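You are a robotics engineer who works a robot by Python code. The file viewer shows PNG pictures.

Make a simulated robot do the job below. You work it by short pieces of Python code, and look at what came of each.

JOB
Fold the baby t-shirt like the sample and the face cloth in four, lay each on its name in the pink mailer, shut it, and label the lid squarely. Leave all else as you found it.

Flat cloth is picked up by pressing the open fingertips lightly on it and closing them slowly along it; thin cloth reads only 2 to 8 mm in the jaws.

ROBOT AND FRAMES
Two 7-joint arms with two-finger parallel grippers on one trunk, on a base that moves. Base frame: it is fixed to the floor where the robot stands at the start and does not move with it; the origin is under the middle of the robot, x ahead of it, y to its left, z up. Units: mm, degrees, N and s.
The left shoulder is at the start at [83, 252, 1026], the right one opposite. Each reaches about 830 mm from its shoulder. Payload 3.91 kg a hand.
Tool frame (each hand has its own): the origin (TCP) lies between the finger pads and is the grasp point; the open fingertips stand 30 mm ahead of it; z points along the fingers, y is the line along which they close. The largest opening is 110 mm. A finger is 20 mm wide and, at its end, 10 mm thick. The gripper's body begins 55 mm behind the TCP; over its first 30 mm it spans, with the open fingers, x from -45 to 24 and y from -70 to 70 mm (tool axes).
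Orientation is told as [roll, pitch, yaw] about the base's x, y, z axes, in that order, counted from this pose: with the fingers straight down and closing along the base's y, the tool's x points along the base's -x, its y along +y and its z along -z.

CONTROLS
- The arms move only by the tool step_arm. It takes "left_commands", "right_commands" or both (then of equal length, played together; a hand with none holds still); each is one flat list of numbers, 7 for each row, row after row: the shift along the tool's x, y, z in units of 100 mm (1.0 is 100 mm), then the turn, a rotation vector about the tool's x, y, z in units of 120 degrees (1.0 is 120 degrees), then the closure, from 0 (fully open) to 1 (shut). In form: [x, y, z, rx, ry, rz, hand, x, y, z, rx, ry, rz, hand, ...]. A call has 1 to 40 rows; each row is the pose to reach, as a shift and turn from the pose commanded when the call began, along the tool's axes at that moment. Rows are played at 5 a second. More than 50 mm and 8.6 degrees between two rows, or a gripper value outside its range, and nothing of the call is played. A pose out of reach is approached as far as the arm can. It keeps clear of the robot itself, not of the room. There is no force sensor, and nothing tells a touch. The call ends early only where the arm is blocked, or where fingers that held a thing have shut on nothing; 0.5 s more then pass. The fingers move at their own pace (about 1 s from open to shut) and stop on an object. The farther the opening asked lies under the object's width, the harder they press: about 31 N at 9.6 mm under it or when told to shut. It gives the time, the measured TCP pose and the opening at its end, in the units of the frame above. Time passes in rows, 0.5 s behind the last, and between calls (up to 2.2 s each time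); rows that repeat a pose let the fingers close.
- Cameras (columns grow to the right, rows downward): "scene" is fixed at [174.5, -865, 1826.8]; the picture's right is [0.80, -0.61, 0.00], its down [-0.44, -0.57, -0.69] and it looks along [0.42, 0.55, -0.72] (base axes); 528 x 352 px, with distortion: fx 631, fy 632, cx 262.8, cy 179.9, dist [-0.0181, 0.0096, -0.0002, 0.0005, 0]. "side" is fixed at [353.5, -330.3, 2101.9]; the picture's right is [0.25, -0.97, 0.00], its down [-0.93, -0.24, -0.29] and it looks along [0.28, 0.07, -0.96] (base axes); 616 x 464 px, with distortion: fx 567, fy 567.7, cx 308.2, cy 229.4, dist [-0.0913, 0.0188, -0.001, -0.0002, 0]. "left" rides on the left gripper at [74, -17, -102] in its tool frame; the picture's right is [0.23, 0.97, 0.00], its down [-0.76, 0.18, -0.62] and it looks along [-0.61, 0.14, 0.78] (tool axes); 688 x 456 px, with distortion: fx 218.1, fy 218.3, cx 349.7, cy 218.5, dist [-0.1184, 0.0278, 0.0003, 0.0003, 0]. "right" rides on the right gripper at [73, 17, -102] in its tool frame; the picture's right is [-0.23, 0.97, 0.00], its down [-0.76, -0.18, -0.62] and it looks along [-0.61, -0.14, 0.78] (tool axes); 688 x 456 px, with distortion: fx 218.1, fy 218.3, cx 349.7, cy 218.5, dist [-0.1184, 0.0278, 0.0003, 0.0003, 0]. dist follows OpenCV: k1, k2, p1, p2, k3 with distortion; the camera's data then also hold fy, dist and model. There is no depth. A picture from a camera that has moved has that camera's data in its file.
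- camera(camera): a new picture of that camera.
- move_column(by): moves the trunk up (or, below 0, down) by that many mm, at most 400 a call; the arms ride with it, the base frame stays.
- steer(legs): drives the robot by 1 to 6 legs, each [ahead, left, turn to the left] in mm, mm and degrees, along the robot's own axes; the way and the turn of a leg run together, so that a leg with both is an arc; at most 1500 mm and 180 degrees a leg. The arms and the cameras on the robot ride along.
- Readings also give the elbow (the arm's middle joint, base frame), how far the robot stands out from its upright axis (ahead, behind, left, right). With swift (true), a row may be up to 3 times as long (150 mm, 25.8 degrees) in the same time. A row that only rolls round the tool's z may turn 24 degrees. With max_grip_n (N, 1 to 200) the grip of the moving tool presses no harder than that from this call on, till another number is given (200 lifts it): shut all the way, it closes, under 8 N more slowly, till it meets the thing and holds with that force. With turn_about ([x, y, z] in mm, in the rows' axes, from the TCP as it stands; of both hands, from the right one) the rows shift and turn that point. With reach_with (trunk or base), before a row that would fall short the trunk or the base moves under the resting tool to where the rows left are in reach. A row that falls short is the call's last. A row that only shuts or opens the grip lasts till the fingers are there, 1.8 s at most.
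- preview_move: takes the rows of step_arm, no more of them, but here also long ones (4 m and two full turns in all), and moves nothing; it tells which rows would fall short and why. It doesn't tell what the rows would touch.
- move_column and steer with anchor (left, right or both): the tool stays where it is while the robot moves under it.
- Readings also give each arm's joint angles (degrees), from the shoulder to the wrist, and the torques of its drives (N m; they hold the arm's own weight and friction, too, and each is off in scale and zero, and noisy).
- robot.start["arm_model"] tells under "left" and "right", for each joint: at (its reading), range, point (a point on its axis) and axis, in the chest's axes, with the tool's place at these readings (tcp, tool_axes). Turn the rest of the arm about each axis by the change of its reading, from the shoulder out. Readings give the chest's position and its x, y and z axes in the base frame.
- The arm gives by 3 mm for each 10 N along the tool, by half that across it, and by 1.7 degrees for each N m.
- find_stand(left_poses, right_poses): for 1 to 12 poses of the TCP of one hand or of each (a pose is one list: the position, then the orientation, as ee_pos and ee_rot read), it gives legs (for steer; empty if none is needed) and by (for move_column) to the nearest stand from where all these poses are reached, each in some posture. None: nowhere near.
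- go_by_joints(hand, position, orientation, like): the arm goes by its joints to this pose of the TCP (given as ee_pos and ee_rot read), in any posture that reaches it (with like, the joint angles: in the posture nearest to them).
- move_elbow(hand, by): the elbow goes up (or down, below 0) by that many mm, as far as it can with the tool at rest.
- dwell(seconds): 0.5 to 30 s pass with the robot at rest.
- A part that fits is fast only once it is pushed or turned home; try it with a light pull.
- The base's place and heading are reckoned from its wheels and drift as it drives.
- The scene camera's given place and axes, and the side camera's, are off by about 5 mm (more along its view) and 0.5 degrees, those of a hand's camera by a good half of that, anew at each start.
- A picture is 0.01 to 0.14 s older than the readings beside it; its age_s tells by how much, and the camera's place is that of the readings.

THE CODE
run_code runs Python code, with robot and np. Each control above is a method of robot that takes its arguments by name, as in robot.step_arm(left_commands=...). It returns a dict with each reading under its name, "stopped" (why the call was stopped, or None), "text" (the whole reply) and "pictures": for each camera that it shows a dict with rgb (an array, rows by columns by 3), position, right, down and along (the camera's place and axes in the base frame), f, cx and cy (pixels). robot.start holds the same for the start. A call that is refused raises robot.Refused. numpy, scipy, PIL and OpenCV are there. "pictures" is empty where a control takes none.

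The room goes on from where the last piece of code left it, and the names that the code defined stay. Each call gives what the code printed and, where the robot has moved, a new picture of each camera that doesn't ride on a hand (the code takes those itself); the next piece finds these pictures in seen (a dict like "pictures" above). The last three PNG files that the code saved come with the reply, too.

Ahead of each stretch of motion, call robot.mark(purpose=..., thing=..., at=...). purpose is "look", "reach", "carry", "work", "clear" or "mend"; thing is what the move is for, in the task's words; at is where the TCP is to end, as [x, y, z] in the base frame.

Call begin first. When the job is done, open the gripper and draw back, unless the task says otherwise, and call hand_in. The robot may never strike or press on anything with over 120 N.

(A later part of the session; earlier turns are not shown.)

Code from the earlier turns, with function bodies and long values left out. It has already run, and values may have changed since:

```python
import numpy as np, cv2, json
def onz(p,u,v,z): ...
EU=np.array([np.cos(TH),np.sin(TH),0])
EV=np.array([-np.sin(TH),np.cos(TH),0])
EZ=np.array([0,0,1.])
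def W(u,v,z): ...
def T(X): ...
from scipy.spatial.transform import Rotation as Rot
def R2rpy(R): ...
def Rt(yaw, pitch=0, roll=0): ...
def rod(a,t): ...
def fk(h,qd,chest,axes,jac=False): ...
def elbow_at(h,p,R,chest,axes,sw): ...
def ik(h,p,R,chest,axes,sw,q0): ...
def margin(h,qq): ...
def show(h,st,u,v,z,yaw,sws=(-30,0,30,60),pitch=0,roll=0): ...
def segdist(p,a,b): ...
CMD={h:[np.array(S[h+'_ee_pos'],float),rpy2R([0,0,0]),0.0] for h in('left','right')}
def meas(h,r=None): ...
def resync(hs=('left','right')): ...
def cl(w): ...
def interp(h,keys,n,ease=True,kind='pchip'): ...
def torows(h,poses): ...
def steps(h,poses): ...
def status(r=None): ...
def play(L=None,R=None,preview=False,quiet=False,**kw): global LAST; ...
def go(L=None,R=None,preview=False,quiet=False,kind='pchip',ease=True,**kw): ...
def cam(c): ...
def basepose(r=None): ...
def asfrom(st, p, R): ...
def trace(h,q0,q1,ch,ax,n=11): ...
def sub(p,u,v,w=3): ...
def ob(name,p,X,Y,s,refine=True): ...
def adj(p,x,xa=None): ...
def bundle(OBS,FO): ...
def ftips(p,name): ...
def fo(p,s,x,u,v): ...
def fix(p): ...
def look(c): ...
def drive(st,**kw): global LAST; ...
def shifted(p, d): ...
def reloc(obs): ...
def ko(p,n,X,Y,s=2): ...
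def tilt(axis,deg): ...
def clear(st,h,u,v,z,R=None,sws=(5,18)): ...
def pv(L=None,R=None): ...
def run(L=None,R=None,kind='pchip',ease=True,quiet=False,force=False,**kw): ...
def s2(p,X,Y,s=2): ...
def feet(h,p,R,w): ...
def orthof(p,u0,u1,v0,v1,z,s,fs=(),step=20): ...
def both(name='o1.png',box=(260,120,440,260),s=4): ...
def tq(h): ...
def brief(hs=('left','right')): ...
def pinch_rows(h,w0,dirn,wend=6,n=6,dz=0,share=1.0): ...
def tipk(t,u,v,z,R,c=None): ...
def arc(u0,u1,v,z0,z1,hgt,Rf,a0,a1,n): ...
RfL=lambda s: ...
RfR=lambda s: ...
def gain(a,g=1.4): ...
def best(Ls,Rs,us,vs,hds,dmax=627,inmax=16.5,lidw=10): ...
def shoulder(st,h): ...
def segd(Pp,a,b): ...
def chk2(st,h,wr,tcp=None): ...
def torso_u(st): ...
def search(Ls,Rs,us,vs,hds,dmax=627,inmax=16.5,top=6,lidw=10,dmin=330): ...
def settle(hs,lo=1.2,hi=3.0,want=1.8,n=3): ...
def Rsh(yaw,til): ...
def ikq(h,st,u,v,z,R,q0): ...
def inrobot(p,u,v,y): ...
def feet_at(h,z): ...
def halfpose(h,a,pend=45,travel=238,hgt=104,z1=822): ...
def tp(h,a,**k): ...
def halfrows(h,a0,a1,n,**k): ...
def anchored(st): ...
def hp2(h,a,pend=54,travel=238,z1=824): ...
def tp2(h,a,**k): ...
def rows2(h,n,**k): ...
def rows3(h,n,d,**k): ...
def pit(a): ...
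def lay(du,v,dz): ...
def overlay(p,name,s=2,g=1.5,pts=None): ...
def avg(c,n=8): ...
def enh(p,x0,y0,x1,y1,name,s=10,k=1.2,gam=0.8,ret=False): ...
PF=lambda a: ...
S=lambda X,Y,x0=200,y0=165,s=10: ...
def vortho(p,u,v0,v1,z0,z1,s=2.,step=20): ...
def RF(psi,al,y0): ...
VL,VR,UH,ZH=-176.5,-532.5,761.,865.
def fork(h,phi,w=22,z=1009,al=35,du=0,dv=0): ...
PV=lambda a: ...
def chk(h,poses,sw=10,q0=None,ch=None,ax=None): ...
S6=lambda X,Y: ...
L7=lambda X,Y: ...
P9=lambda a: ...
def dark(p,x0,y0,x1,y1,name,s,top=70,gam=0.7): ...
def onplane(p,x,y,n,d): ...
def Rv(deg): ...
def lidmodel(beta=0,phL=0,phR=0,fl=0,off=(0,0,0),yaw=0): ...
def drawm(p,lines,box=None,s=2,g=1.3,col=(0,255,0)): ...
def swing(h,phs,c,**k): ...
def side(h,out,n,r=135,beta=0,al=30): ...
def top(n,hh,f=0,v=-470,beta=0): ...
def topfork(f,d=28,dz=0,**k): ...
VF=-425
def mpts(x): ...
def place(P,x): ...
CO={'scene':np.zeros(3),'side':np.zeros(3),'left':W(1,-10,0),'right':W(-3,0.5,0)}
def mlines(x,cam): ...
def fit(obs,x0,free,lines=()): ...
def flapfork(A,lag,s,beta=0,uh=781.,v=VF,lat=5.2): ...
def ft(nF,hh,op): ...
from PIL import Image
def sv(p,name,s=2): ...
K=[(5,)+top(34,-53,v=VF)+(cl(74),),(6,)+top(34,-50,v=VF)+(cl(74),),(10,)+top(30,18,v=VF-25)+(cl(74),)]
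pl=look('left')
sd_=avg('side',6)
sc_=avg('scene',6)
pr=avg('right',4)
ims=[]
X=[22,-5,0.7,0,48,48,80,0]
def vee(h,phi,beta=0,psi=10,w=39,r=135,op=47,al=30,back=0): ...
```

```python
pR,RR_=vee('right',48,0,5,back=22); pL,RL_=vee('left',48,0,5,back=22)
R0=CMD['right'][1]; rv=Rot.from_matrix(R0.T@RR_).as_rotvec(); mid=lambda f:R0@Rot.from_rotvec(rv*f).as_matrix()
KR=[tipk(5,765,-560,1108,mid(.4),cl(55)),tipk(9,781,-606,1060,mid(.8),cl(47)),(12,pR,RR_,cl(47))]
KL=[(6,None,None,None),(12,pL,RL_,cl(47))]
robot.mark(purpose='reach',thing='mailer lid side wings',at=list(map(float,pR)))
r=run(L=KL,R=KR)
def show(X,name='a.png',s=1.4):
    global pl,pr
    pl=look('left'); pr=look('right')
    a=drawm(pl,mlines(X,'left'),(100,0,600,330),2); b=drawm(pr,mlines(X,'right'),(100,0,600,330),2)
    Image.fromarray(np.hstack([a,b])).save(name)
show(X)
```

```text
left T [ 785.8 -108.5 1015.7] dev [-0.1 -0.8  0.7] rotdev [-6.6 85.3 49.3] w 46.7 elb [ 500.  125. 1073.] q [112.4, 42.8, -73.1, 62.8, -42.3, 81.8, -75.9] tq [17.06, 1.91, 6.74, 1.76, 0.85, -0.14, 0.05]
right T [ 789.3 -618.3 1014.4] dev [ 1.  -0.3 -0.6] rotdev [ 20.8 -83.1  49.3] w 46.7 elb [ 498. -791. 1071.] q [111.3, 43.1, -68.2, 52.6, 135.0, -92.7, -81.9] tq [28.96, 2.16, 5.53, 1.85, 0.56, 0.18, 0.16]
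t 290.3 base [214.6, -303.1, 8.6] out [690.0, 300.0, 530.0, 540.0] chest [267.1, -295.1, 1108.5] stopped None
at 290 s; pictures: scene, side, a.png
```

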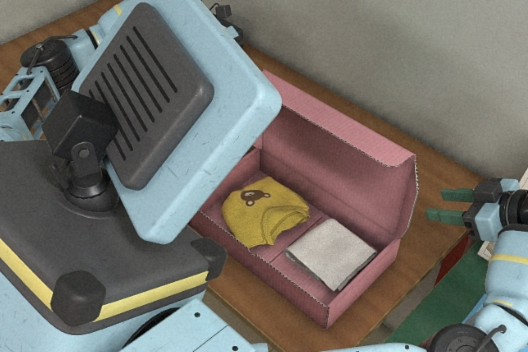

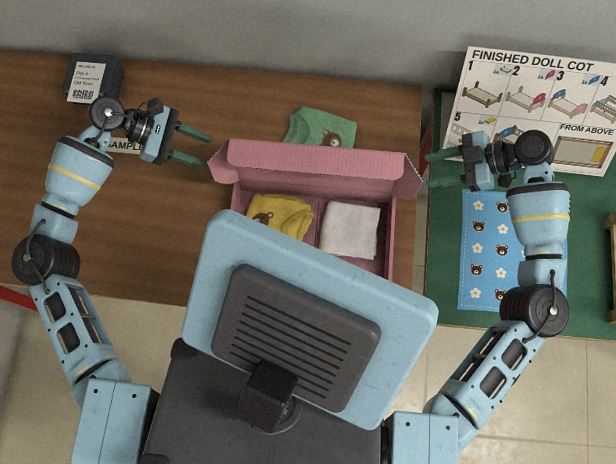

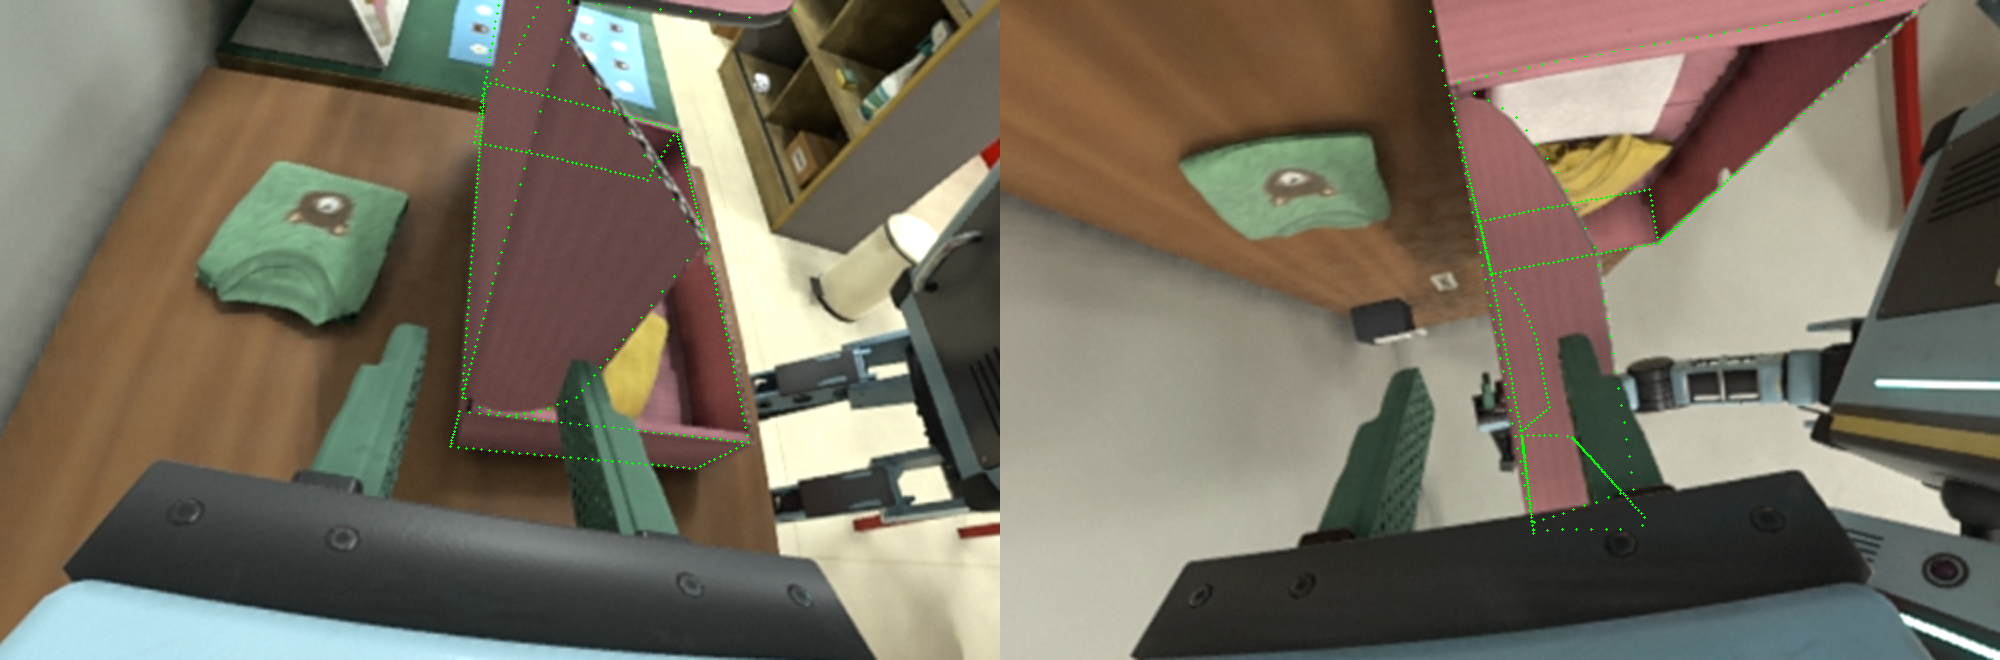

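```python
import types
R0=np.diag([-1.,1,-1]); status()
for h in('left','right'):
    e=Rot.from_matrix(meas(h)[1]@CMD[h][1].T).magnitude(); assert np.degrees(e)<1
prof=[(2,48,0,5,2),(4,60,0.5,6,0),(6,75,2,8,0),(8,90,4,11,0),(10,101,7,14,0)]
KK={h:[(t,)+vee(h,ph,be,ps,back=bk,r=137)+(cl(47),) for t,ph,be,ps,bk in prof] for h in('left','right')}
robot.mark(purpose='work',thing='mailer lid side wings',at=list(map(float,KK['right'][-1][1])))
r=run(L=KK['left'],R=KK['right'])
show([22,-5,0.7,7,101,101,80,0])
```

```text
left T [ 785.8 -108.5 1015.7] dev [-0.1 -0.8  0.7] rotdev [-0.1 -0.   0. ] w 46.7 elb [ 500.  125. 1073.] q [112.4, 42.8, -73.1, 62.8, -42.3, 81.8, -75.9] tq [17.06, 1.91, 6.74, 1.76, 0.85, -0.14, 0.05]
right T [ 789.3 -618.3 1014.4] dev [ 1.  -0.3 -0.6] rotdev [-0.1 -0.4 -0.3] w 46.7 elb [ 498. -791. 1071.] q [111.3, 43.1, -68.2, 52.6, 135.0, -92.7, -81.9] tq [28.96, 2.16, 5.53, 1.85, 0.56, 0.18, 0.16]
t 290.3 base [214.6, -303.1, 8.6] out [690.0, 300.0, 530.0, 540.0] chest [267.1, -295.1, 1108.5] stopped None
left T [ 755.7 -168.  1016.4] dev [-0.2  4.1  1.5] rotdev [ 0.1 -0.1 -0.6] w 47.0 elb [ 505.  117. 1068.] q [111.4, 41.0, -72.0, 72.6, -45.2, 78.6, -78.8] tq [15.59, -4.58, 6.55, 3.62, 1.39, -0.99, 0.1]
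right T [ 757.2 -559.5 1015.8] dev [ 0.5 -5.1  0.9] rotdev [-0.3 -0.1  0.4] w 47.0 elb [ 494. -795. 1064.] q [109.6, 43.9, -67.6, 66.7, 134.2, -88.1, -83.9] tq [25.52, -3.92, 5.39, 3.24, 0.96, 1.28, 0.16]
t 292.7 base [214.6, -303.1, 8.6] out [680.0, 300.0, 530.0, 540.0] chest [266.7, -294.9, 1108.7] stopped None
at 293 s; pictures: scene, side, a.png
```

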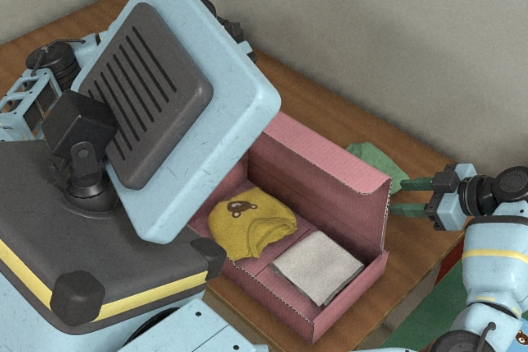

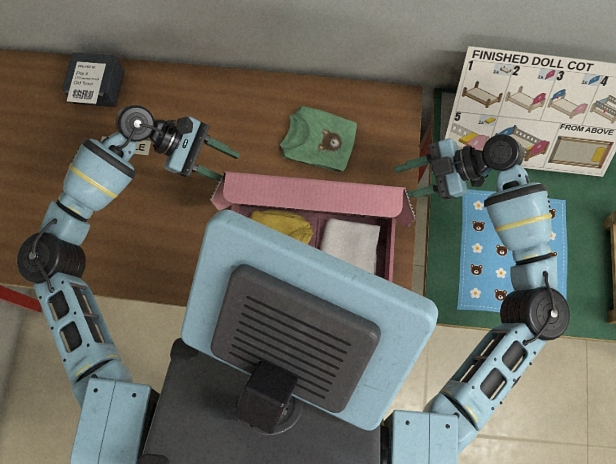

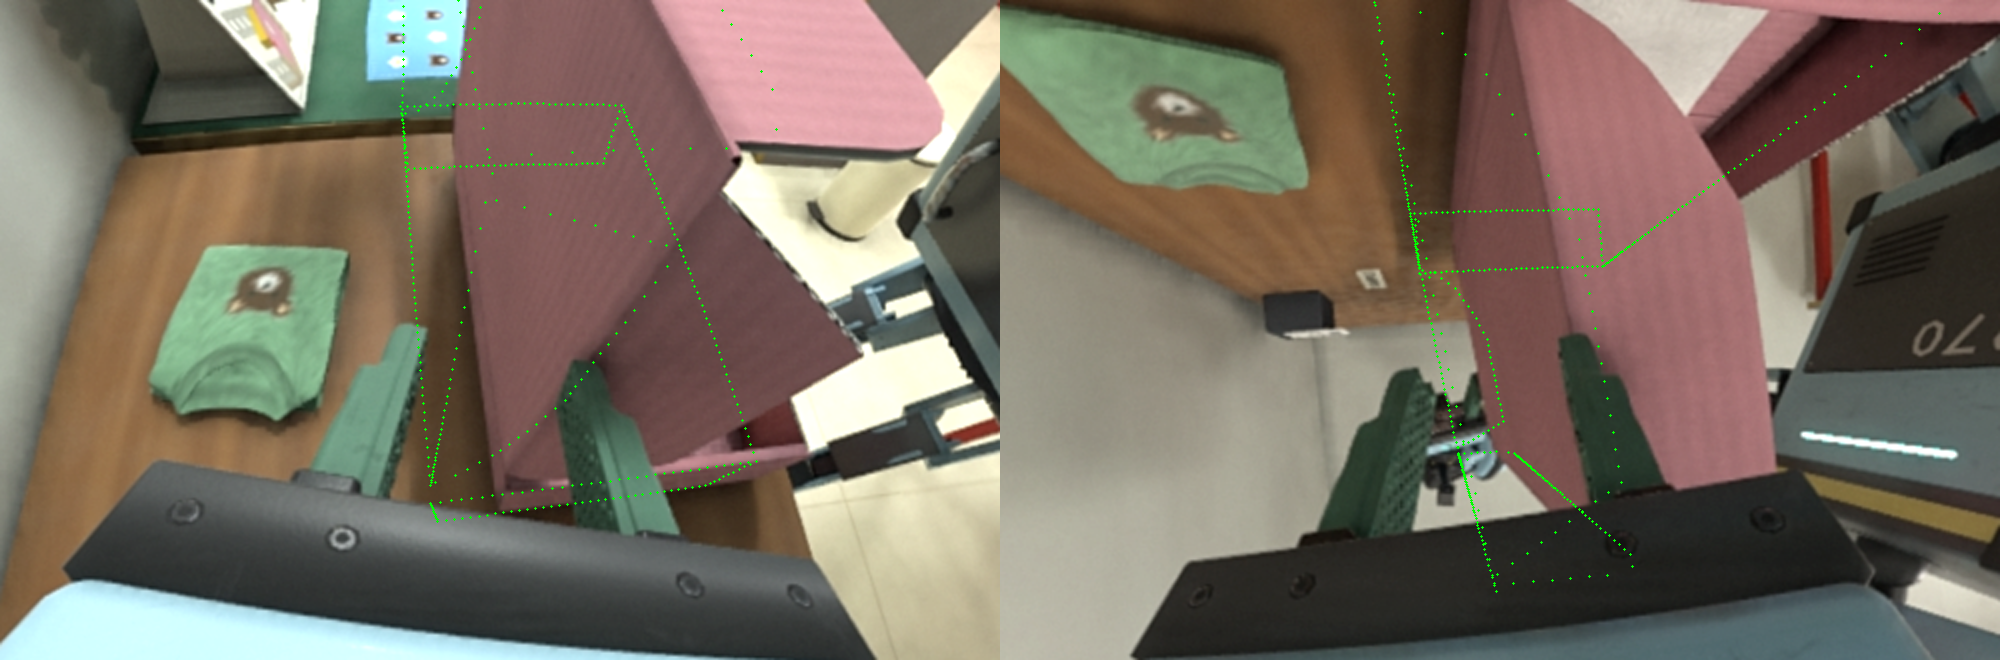

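```python
sd_=avg('side',4); sc_=avg('scene',4)
enh(sc_,180,90,420,352,'a.png',s=5); enh(sd_,195,150,435,300,'b.png',s=6)
```

```text
at 293 s; pictures: a.png, b.png
```

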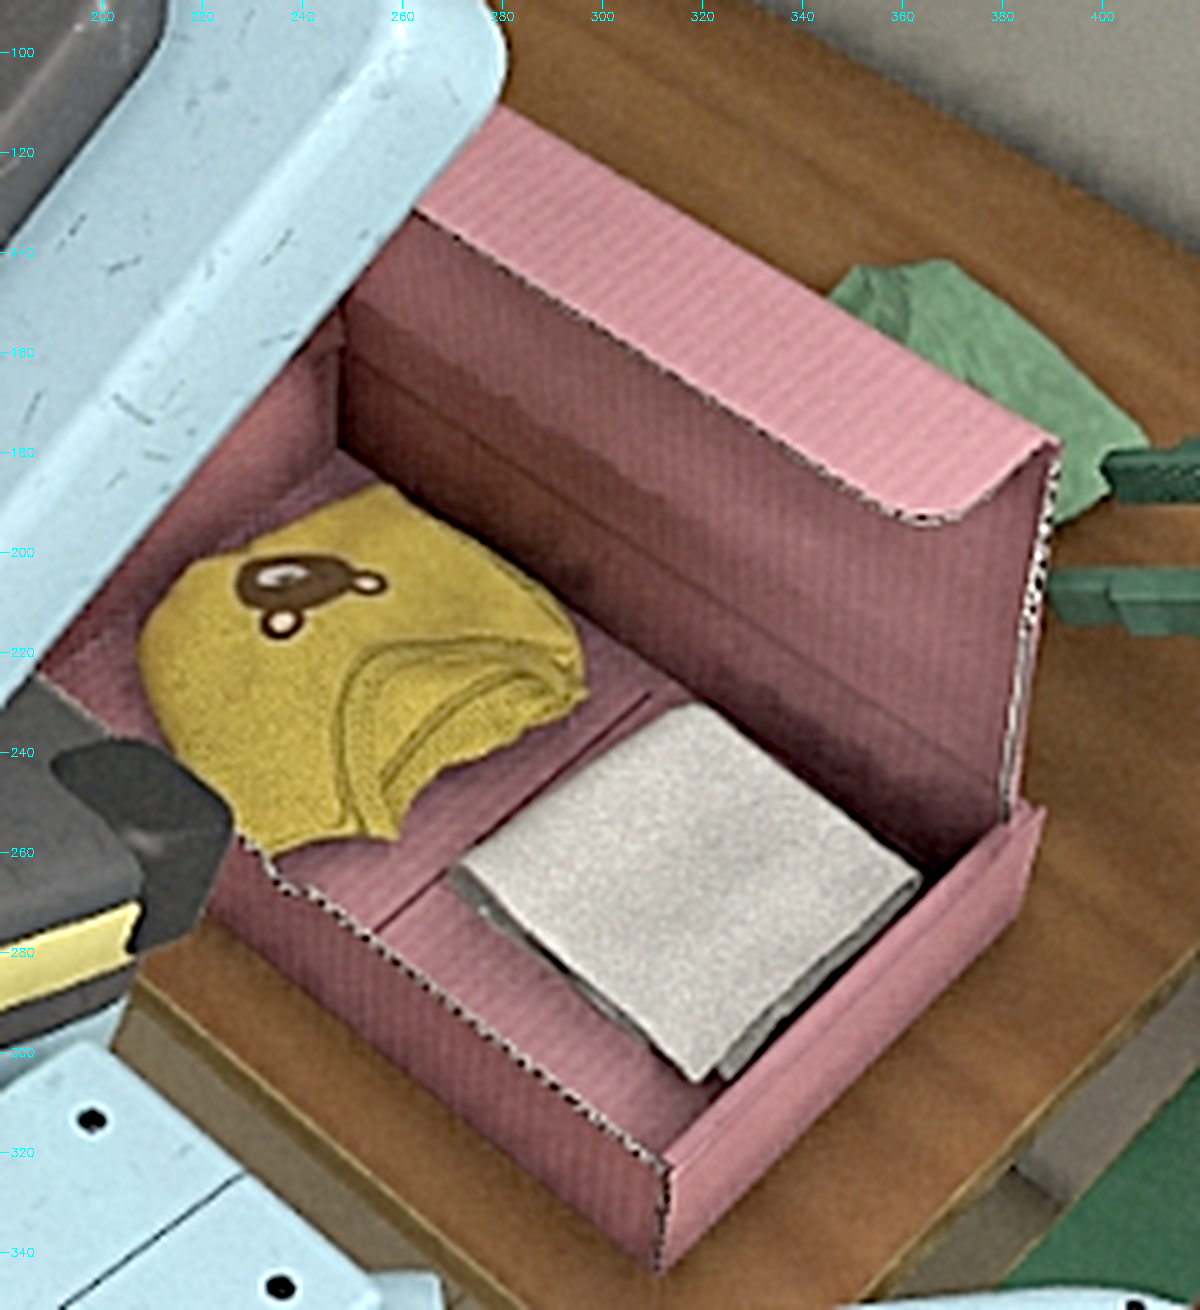

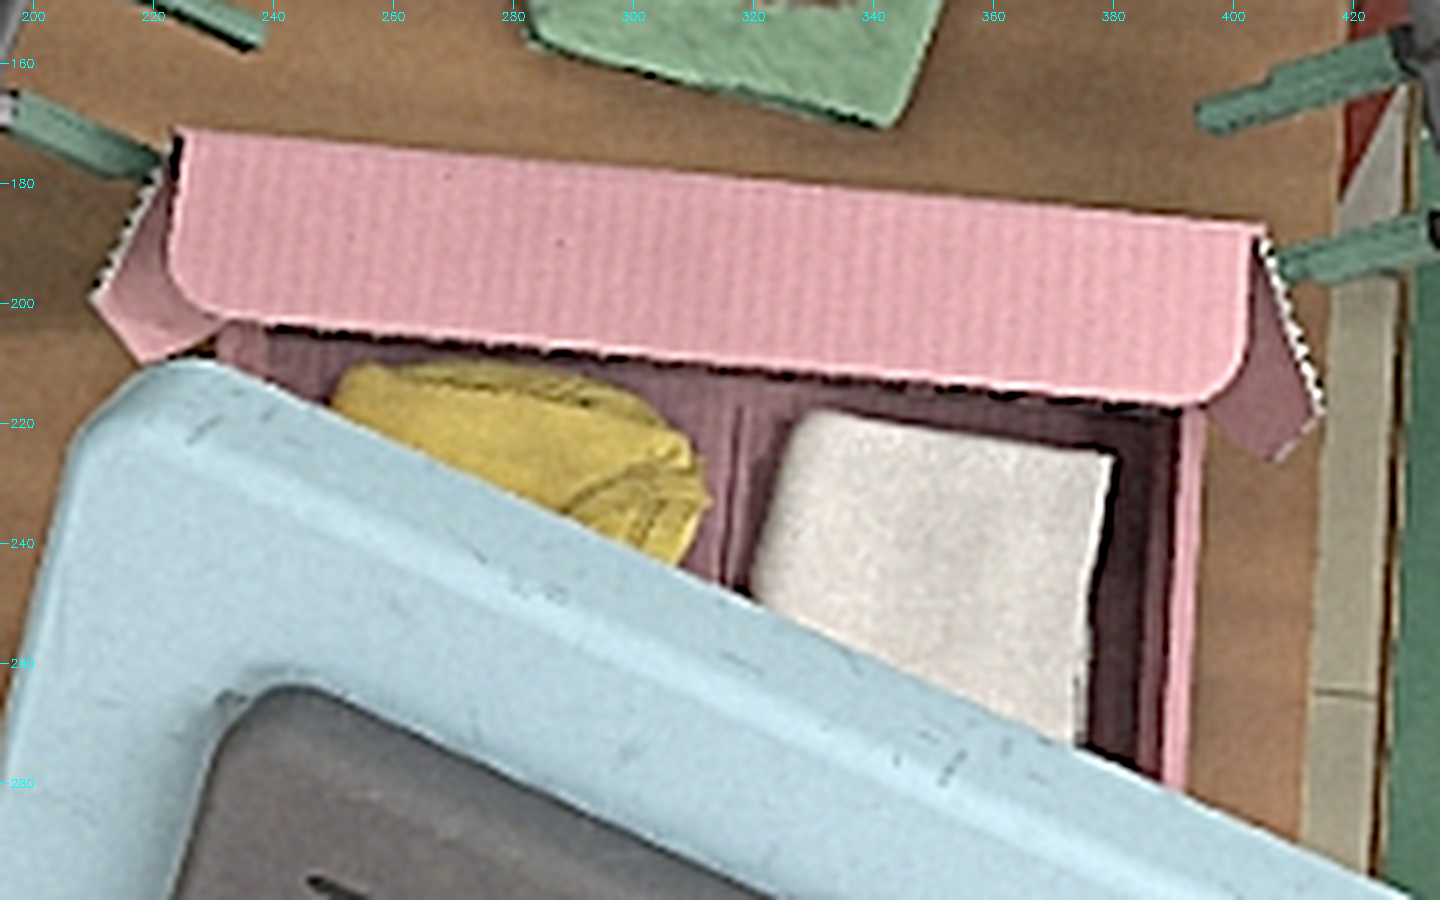

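```python
def z(p,x0,y0,s,X_,Y_): return (p,x0+X_/s-.5,y0+Y_/s-.5)
A=lambda a,b:z(sc_,180,90,5,a,b); B=lambda a,b:z(sd_,195,150,6,a,b)
obs=[('NR',)+A(668,1168),('NRb',)+A(660,1273),('FR',)+A(1044,810),('FRb',)+A(1018,912),('foldR',)+A(1058,445),('tipR',)+A(1027,625),('inFL',)+A(340,447),('line',)+A(652,692),
     ('foldL',)+B(175,130),('foldR',)+B(1263,230),('tipL',)+B(92,298),('tipR',)+B(1323,410),('kneeL',)+B(143,363),('kneeR',)+B(1280,462)]
X1=fit(obs,[-10,-5,0.7,12,60,60,80,0],[0,1,2,3,4,5])
show(X1)
for h in('left','right'):
    p,R=meas(h); print(h,[T(p+30*R[:,2]+s*23.5*R[:,1]-CO[h]).round(1) for s in(1,-1)])
```

```text
du dv yaw beta phL phR flap tip [-20.2  -6.7   0.6   7.3  66.5  63.1  80.    0. ] res [ 0.2  0.6 -0.3  0.2 -0.3 -0.6 -0.3 -0.1  0.4  0.  -0.   0.9  0.2 -0.2
 -0.2 -0.2 -0.3 -0.2  0.3 -0.3  0.2  0.3  0.1 -0.  -0.2 -0.3 -0.4 -0.2]
left [array([ 727.7, -177.6,  997.9]), array([ 773. , -188.9, 1003.5])]
right [array([ 732.8, -541.1,  997.2]), array([ 777.8, -528.8, 1002.8])]
at 293 s; pictures: a.png
```

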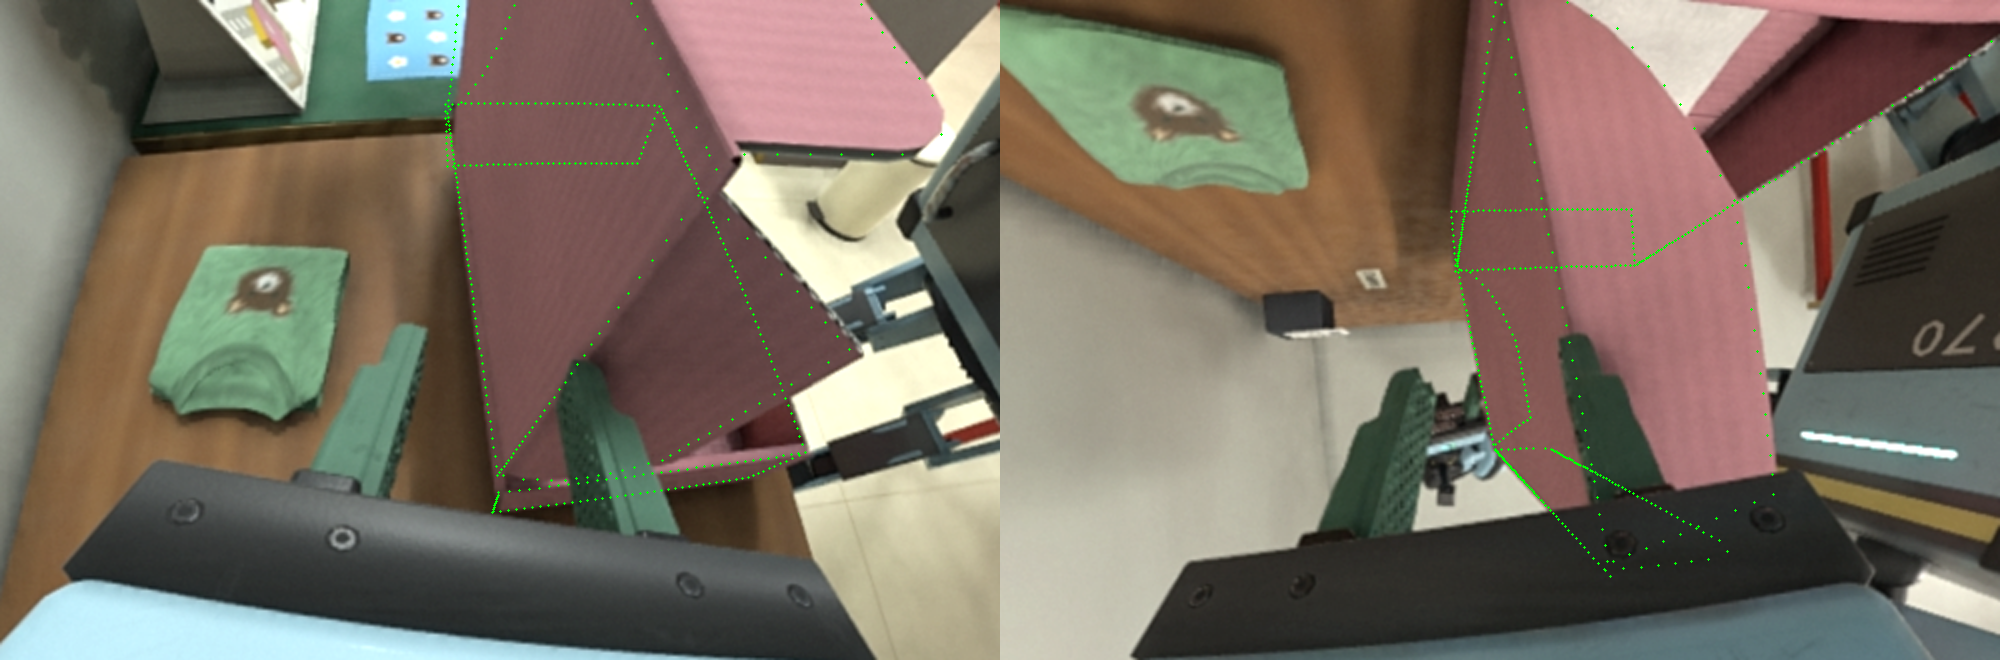

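```python
X=list(X1); X[3]=2
def kpose(h,Kout,psi,beta=0,r=135,op=47,al=30,Kin=None):
    """pose from the front fingertip's leading outer (or inner) corner in (out,n) of the lid"""
    s=1 if h=='left' else -1; p_=np.radians(psi)
    f=np.array([np.sin(p_),np.cos(p_)]); d=np.array([-np.cos(p_),np.sin(p_)])
    Kk=np.array(Kout,float)-10*f if Kin is None else np.array(Kin,float)
    c=Kk-10*np.sin(np.radians(al))*d-op/2*f
    Rb=tilt(EV,-beta); H=W(762,VL if s>0 else VR,865)
    R=tilt(EZ,X[2])@Rb@RF(-(90+psi)*s,al,180 if s>0 else 0)
    tip=place(H+Rb@(EZ*r-EU*c[1])+EV*s*c[0],X)+CO[h]
    return tip-30*R[:,2],R
prof=[(3,(22,12),8,4),(6,(48,16),-18,3),(9,(56,24),-48,2),(12,(52,30),-70,2)]
KK={h:[(t,)+kpose(h,Ko,ps,be,r=140)+(cl(47),) for t,Ko,ps,be in prof] for h in('left','right')}
for h in KK:
    chk(h,[k[1:3] for k in KK[h]]+[kpose(h,(17,43),-70,2,r=140),kpose(h,(-6,44),-10,2,r=140),kpose(h,(-3,45),20,15,r=140),kpose(h,(-3,45),22,58,r=140)])
robot.mark(purpose='mend',thing='mailer lid side wings',at=list(map(float,KK['right'][-1][1])))
r=run(L=KK['left'],R=KK['right'])
X[4]=X[5]=48
show(X)
```

```text
l [ 754.9 -143.8 1021.4] (array([ 131.,   46., -105.,   76.,  -22.,   67.,  -87.]), np.float64(0.1), array([ 485.,  139., 1139.]), 542)
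l [ 738.  -104.2 1020.1] (array([ 138.,   62., -112.,   99.,  -31.,   40.,  -66.]), np.float64(0.1), array([ 412.,  201., 1145.]), 463)
l [ 709.7  -90.7 1019. ] (array([ 150.,   71., -123.,  123., -103.,   22.,   20.]), np.float64(0.1), array([ 359.,  227., 1151.]), 360)
l [ 686.8  -98.5 1018.2] (array([ 147.,   68., -118.,  136., -145.,   47.,   75.]), np.float64(0.1), array([ 374.,  220., 1154.]), 294)
l [ 674.1 -133.6 1017.8] (array([ 142.,   63., -113.,  139., -148.,   55.,   80.]), np.float64(0.1), array([ 403.,  205., 1154.]), 279)
l [ 718.7 -161.9 1019.3] (array([ 136.,   57., -109.,  100.,  -31.,   41.,  -66.]), np.float64(0.1), array([ 438.,  182., 1146.]), 456)
l [ 697.7 -177.8 1014. ] (array([ 133.,   49., -106.,   91.,  -27.,   62.,  -94.]), np.float64(0.1), array([ 472.,  152., 1146.]), 493)
l [ 608.  -180.2  945.2] (array([ 131.,   68., -113.,  129.,  -70.,   23.,  -99.]), np.float64(0.1), array([ 386.,  218., 1117.]), 330)
r [ 755.8 -585.3 1021.4] (array([ 131.,   49., -106.,   69.,  159.,  -77.,  -92.]), np.float64(0.1), array([ 473., -817., 1136.]), 562)
r [ 739.8 -625.3 1020.1] (array([ 140.,   66., -114.,   91.,  155.,  -50.,  -76.]), np.float64(0.1), array([ 393., -876., 1142.]), 492)
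r [ 711.8 -639.4 1019. ] (array([ 163.,   77., -137.,  116.,  112.,  -21.,  -19.]), np.float64(0.1), array([ 321., -903., 1149.]), 389)
r [ 688.7 -632.1 1018.2] (array([ 169.,   77., -142.,  132.,   43.,  -34.,   61.]), np.float64(0.1), array([ 314., -904., 1153.]), 314)
r [ 675.3 -597.2 1017.8] (array([ 159.,   75., -131.,  137.,   38.,  -41.,   69.]), np.float64(0.1), array([ 334., -899., 1154.]), 291)
r [ 719.2 -568.  1019.3] (array([ 138.,   62., -112.,   95.,  154.,  -51.,  -75.]), np.float64(0.1), array([ 412., -864., 1144.]), 476)
r [ 697.9 -552.6 1014. ] (array([ 134.,   54., -108.,   86.,  155.,  -71., -101.]), np.float64(0.1), array([ 450., -837., 1144.]), 509)
r [ 608.2 -552.1  945.2] (array([ 138.,   77., -121.,  125.,  132.,  -32., -125.]), np.float64(0.1), array([ 334., -903., 1116.]), 351)
left T [ 687.2  -98.7 1019.2] dev [ 0.4 -0.2  1. ] rotdev [-0.2 -0.3  0.2] w 46.7 elb [ 376.  224. 1094.] q [115.9, 70.5, -84.1, 136.6, -142.1, 54.6, 63.5] tq [9.01, 0.67, 6.93, 0.15, -0.52, -0.17, -0.05]
right T [ 689.2 -632.4 1017.8] dev [ 0.5 -0.3 -0.4] rotdev [-0.2 -0.  -0.2] w 46.7 elb [ 315. -909. 1089.] q [105.0, 81.3, -72.7, 132.6, 48.9, -43.5, 47.3] tq [14.75, 2.43, 6.7, 0.18, -0.23, 0.86, 0.04]
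t 296.6 base [214.6, -303.1, 8.6] out [560.0, 300.0, 620.0, 650.0] chest [267.1, -295.2, 1110.1] stopped None
at 297 s; pictures: scene, side, a.png
```

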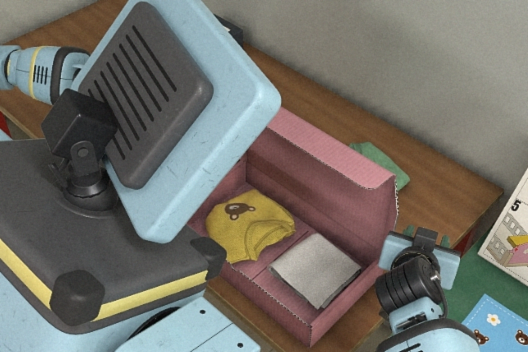

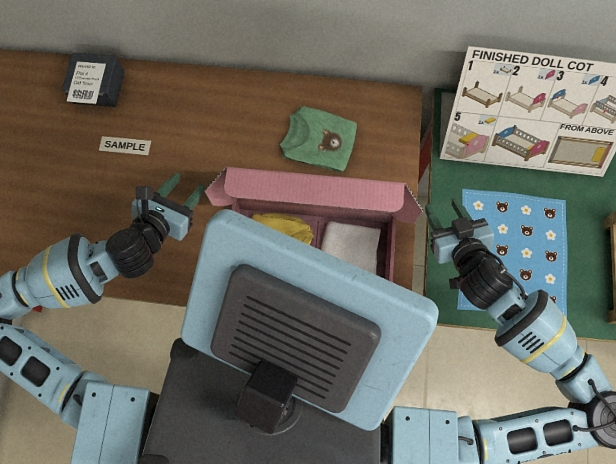

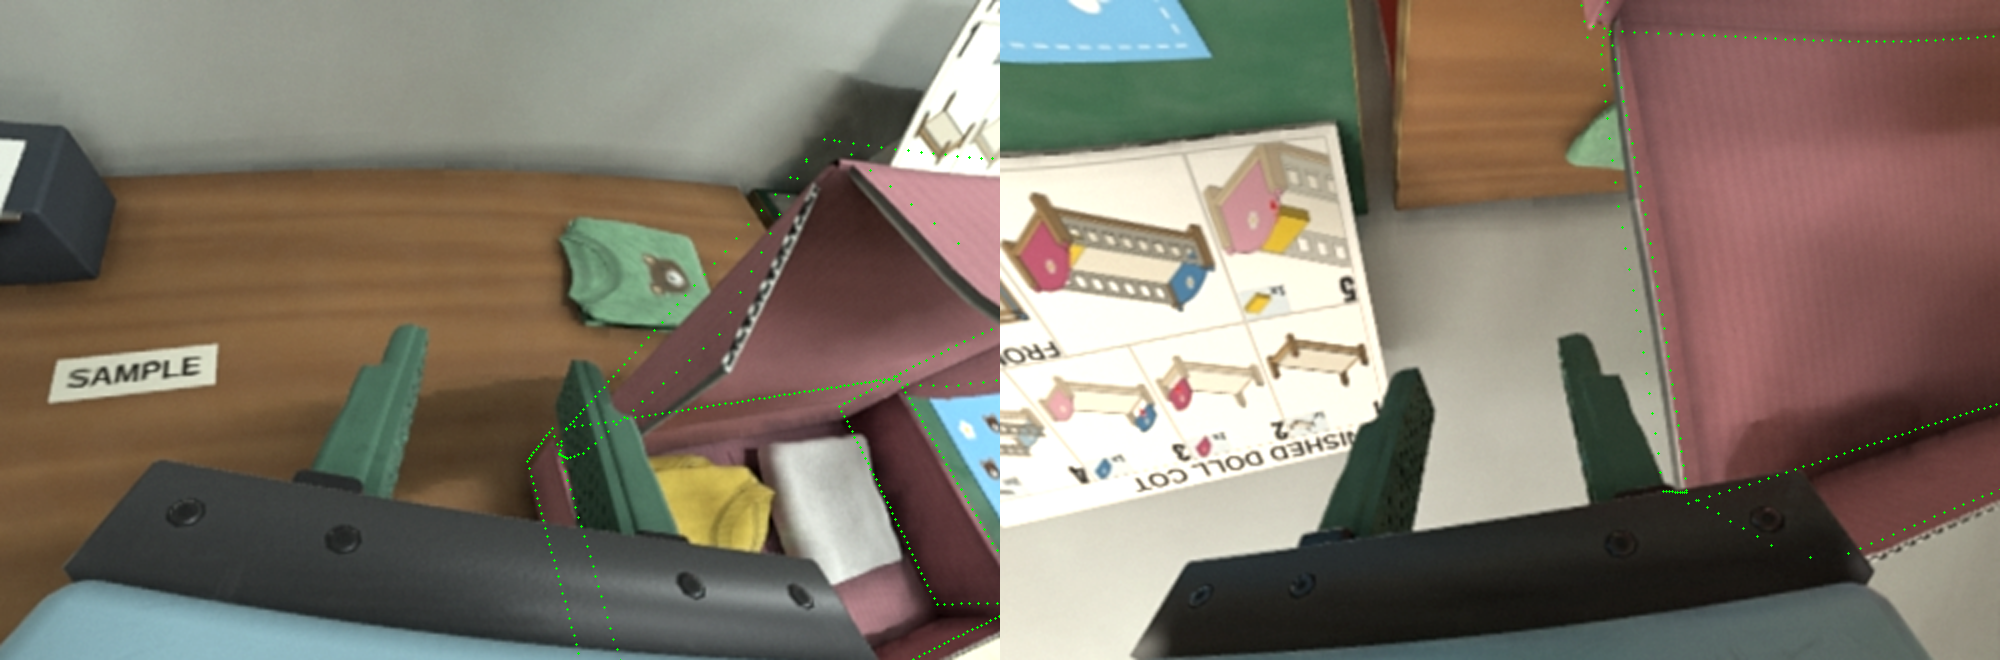

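```python
sd_=avg('side',4); sc_=avg('scene',4)
enh(sc_,180,90,420,352,'a.png',s=5); enh(sd_,195,150,435,300,'b.png',s=6)
show([-20.2,-6.7,0.6,5.5,53,52,80,0],'c.png')
```

```text
at 297 s; pictures: a.png, b.png, c.png
```

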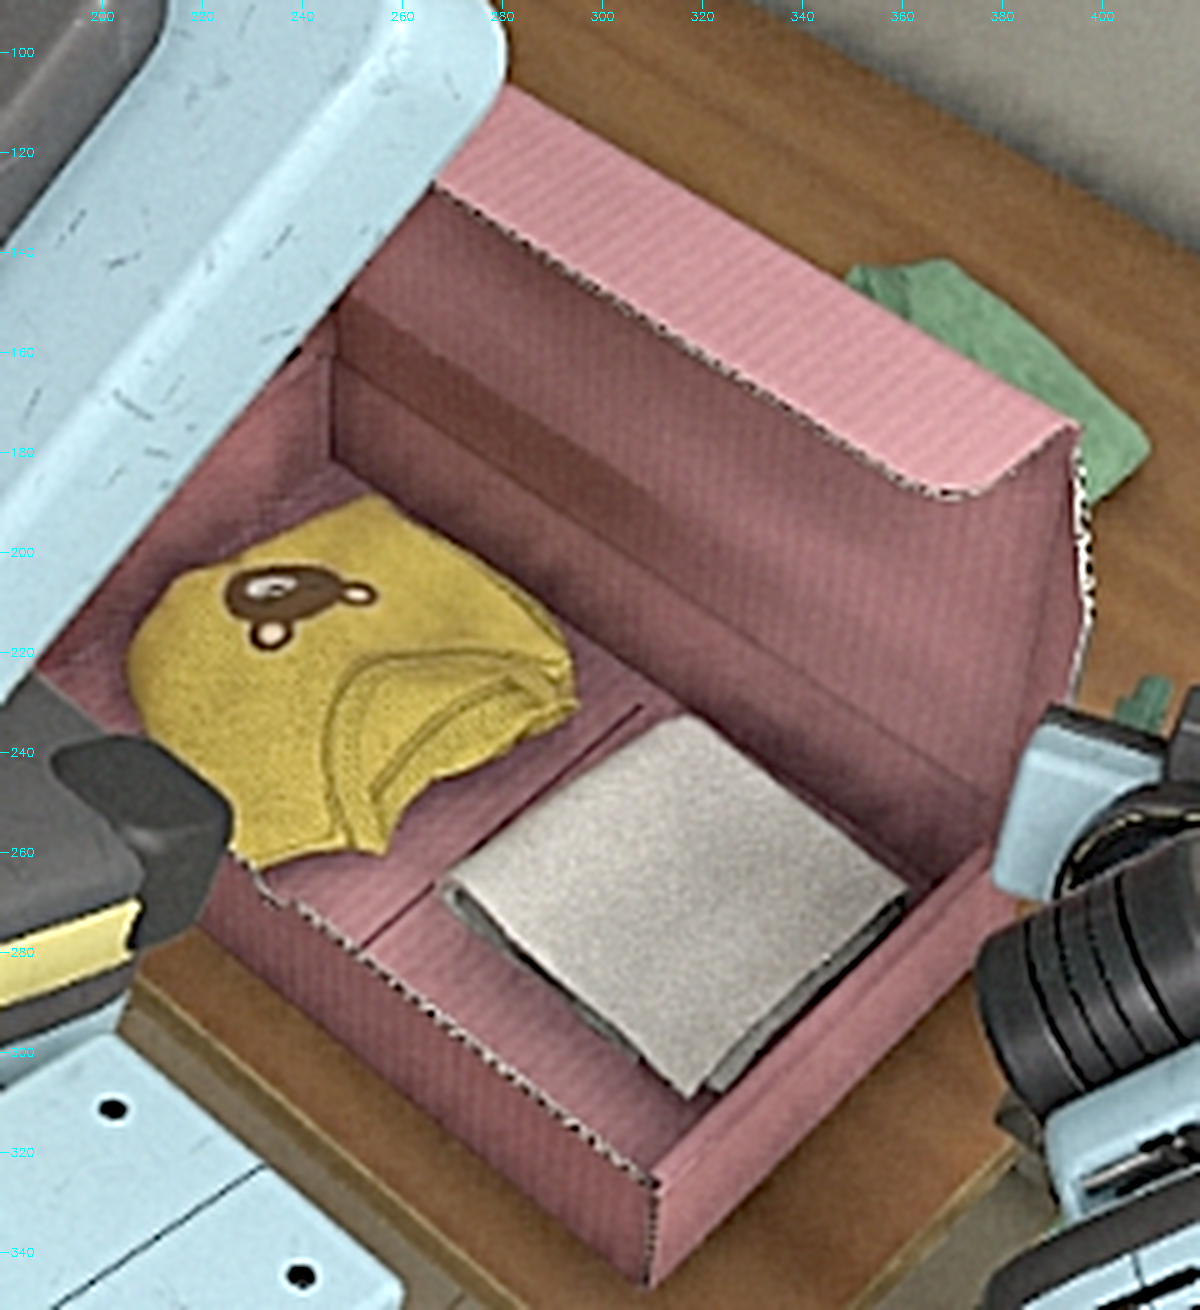

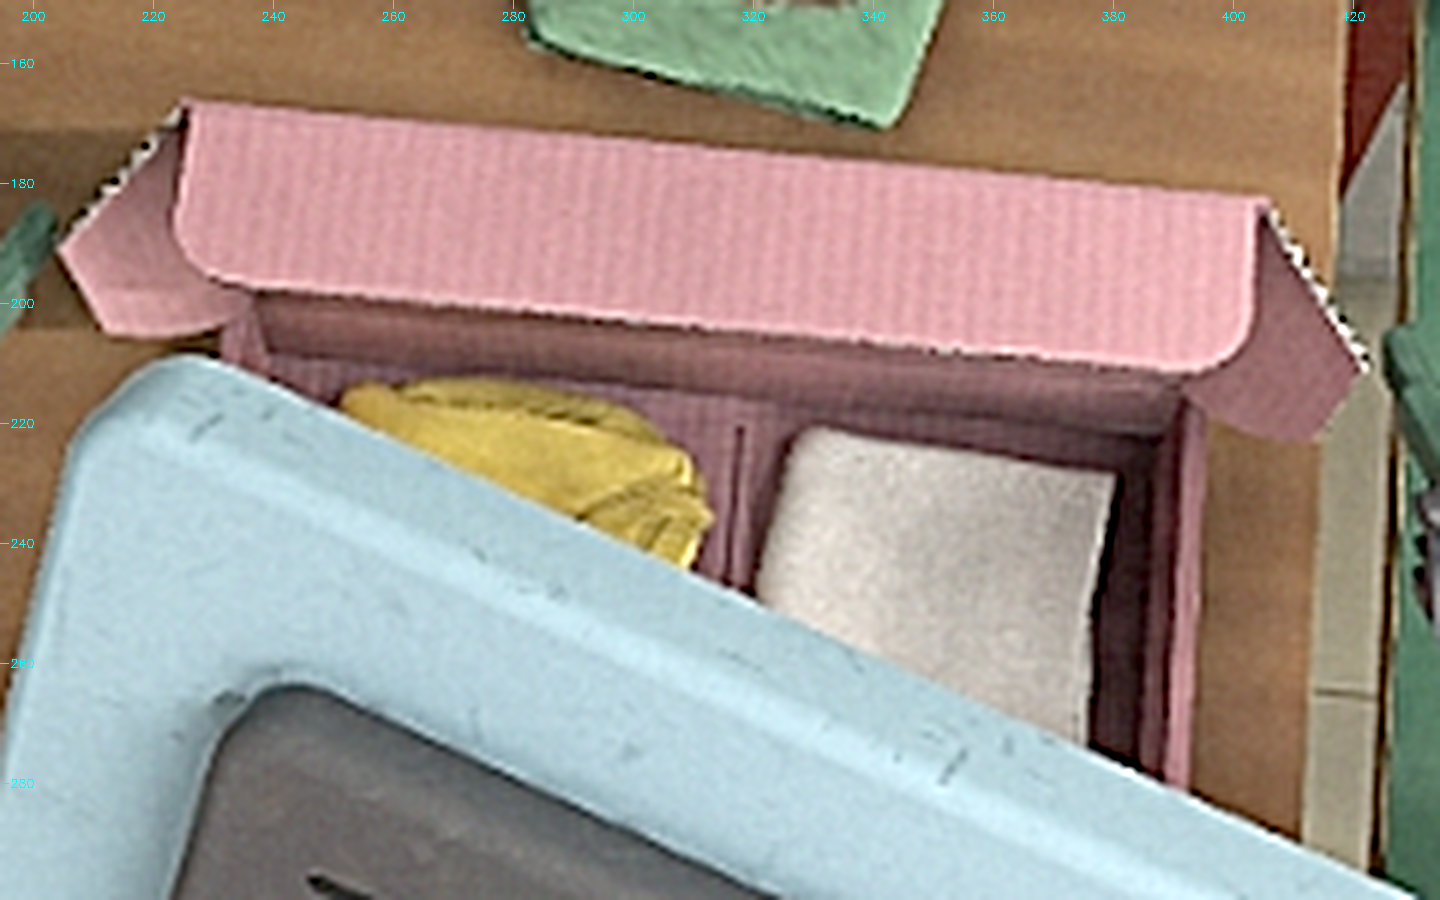

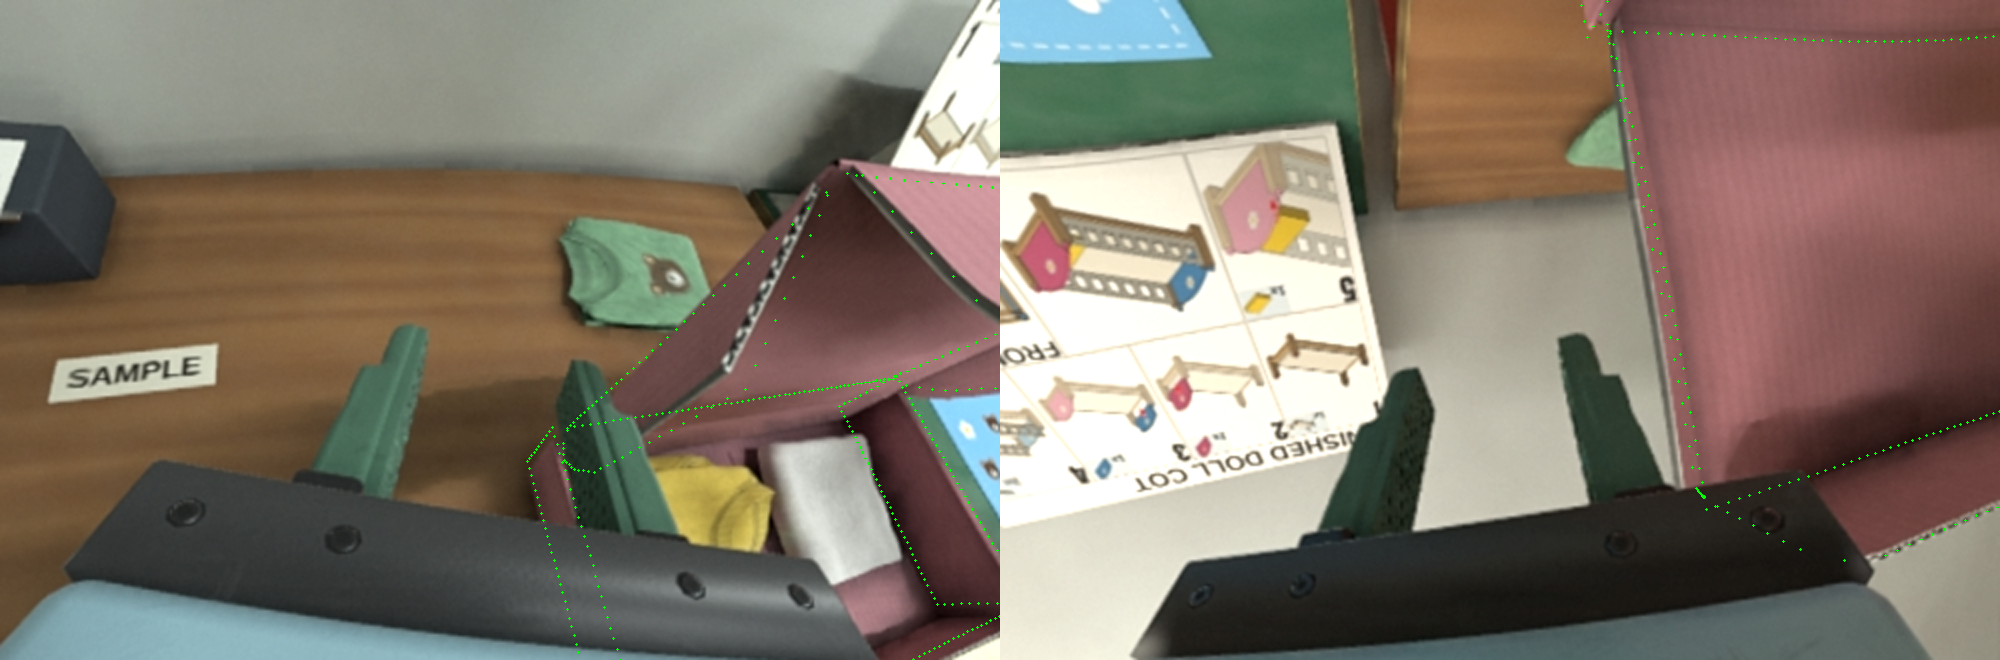

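```python
obs=[('NR',)+A(657,1184),('NRb',)+A(650,1286),('foldR',)+A(1076,430),('tipR',)+A(1088,612),('inFL',)+A(331,459),('line',)+A(642,706),
     ('foldL',)+B(183,102),('foldR',)+B(1268,203),('tipL',)+B(58,248),('tipR',)+B(1370,370),('kneeL',)+B(105,333),('kneeR',)+B(1317,440),('line',)+B(742,427)]
X2=fit(obs,[-20,-5,0.7,3,50,50,80,0],[0,1,2,3,4,5])
show(X2,'c.png')
for h in('left','right'):
    p,R=meas(h); print(h,[T(p+30*R[:,2]+s*33.5*R[:,1]-CO[h]).round(1) for s in(1,-1)])
m=mpts(X2); print({k:T(m[k]).round(1) for k in('tipL','kneeL','tipR','kneeR','hingeL','hingeR')})
```

```text
du dv yaw beta phL phR flap tip [-27.5  -7.7   0.7   3.1  50.2  49.   80.    0. ] res [ 0.2  0.5 -0.4  0.4  0.4 -0.  -0.   0.7  0.  -0.4 -0.1 -0.5 -0.5  0.1
  0.3 -0.2  0.   0.2 -0.2 -0.3  0.  -0.2 -0.1 -0.1 -0.2 -0.1]
left [array([ 700.3, -128.9, 1004.9]), array([ 722.3,  -65.6, 1005.5])]
right [array([ 705.3, -592.5, 1003.1]), array([ 728.7, -655.3, 1004.2])]
{'tipL': array([ 676.6, -145.8, 1050.3]), 'kneeL': array([ 681.7, -145.7,  955.4]), 'tipR': array([ 682.4, -578.3, 1050.3]), 'kneeR': array([ 687.5, -578.2,  955.5]), 'hingeL': array([ 732.4, -182.9,  865. ]), 'hingeR': array([ 736.5, -538.9,  865. ])}
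at 297 s; pictures: c.png
```

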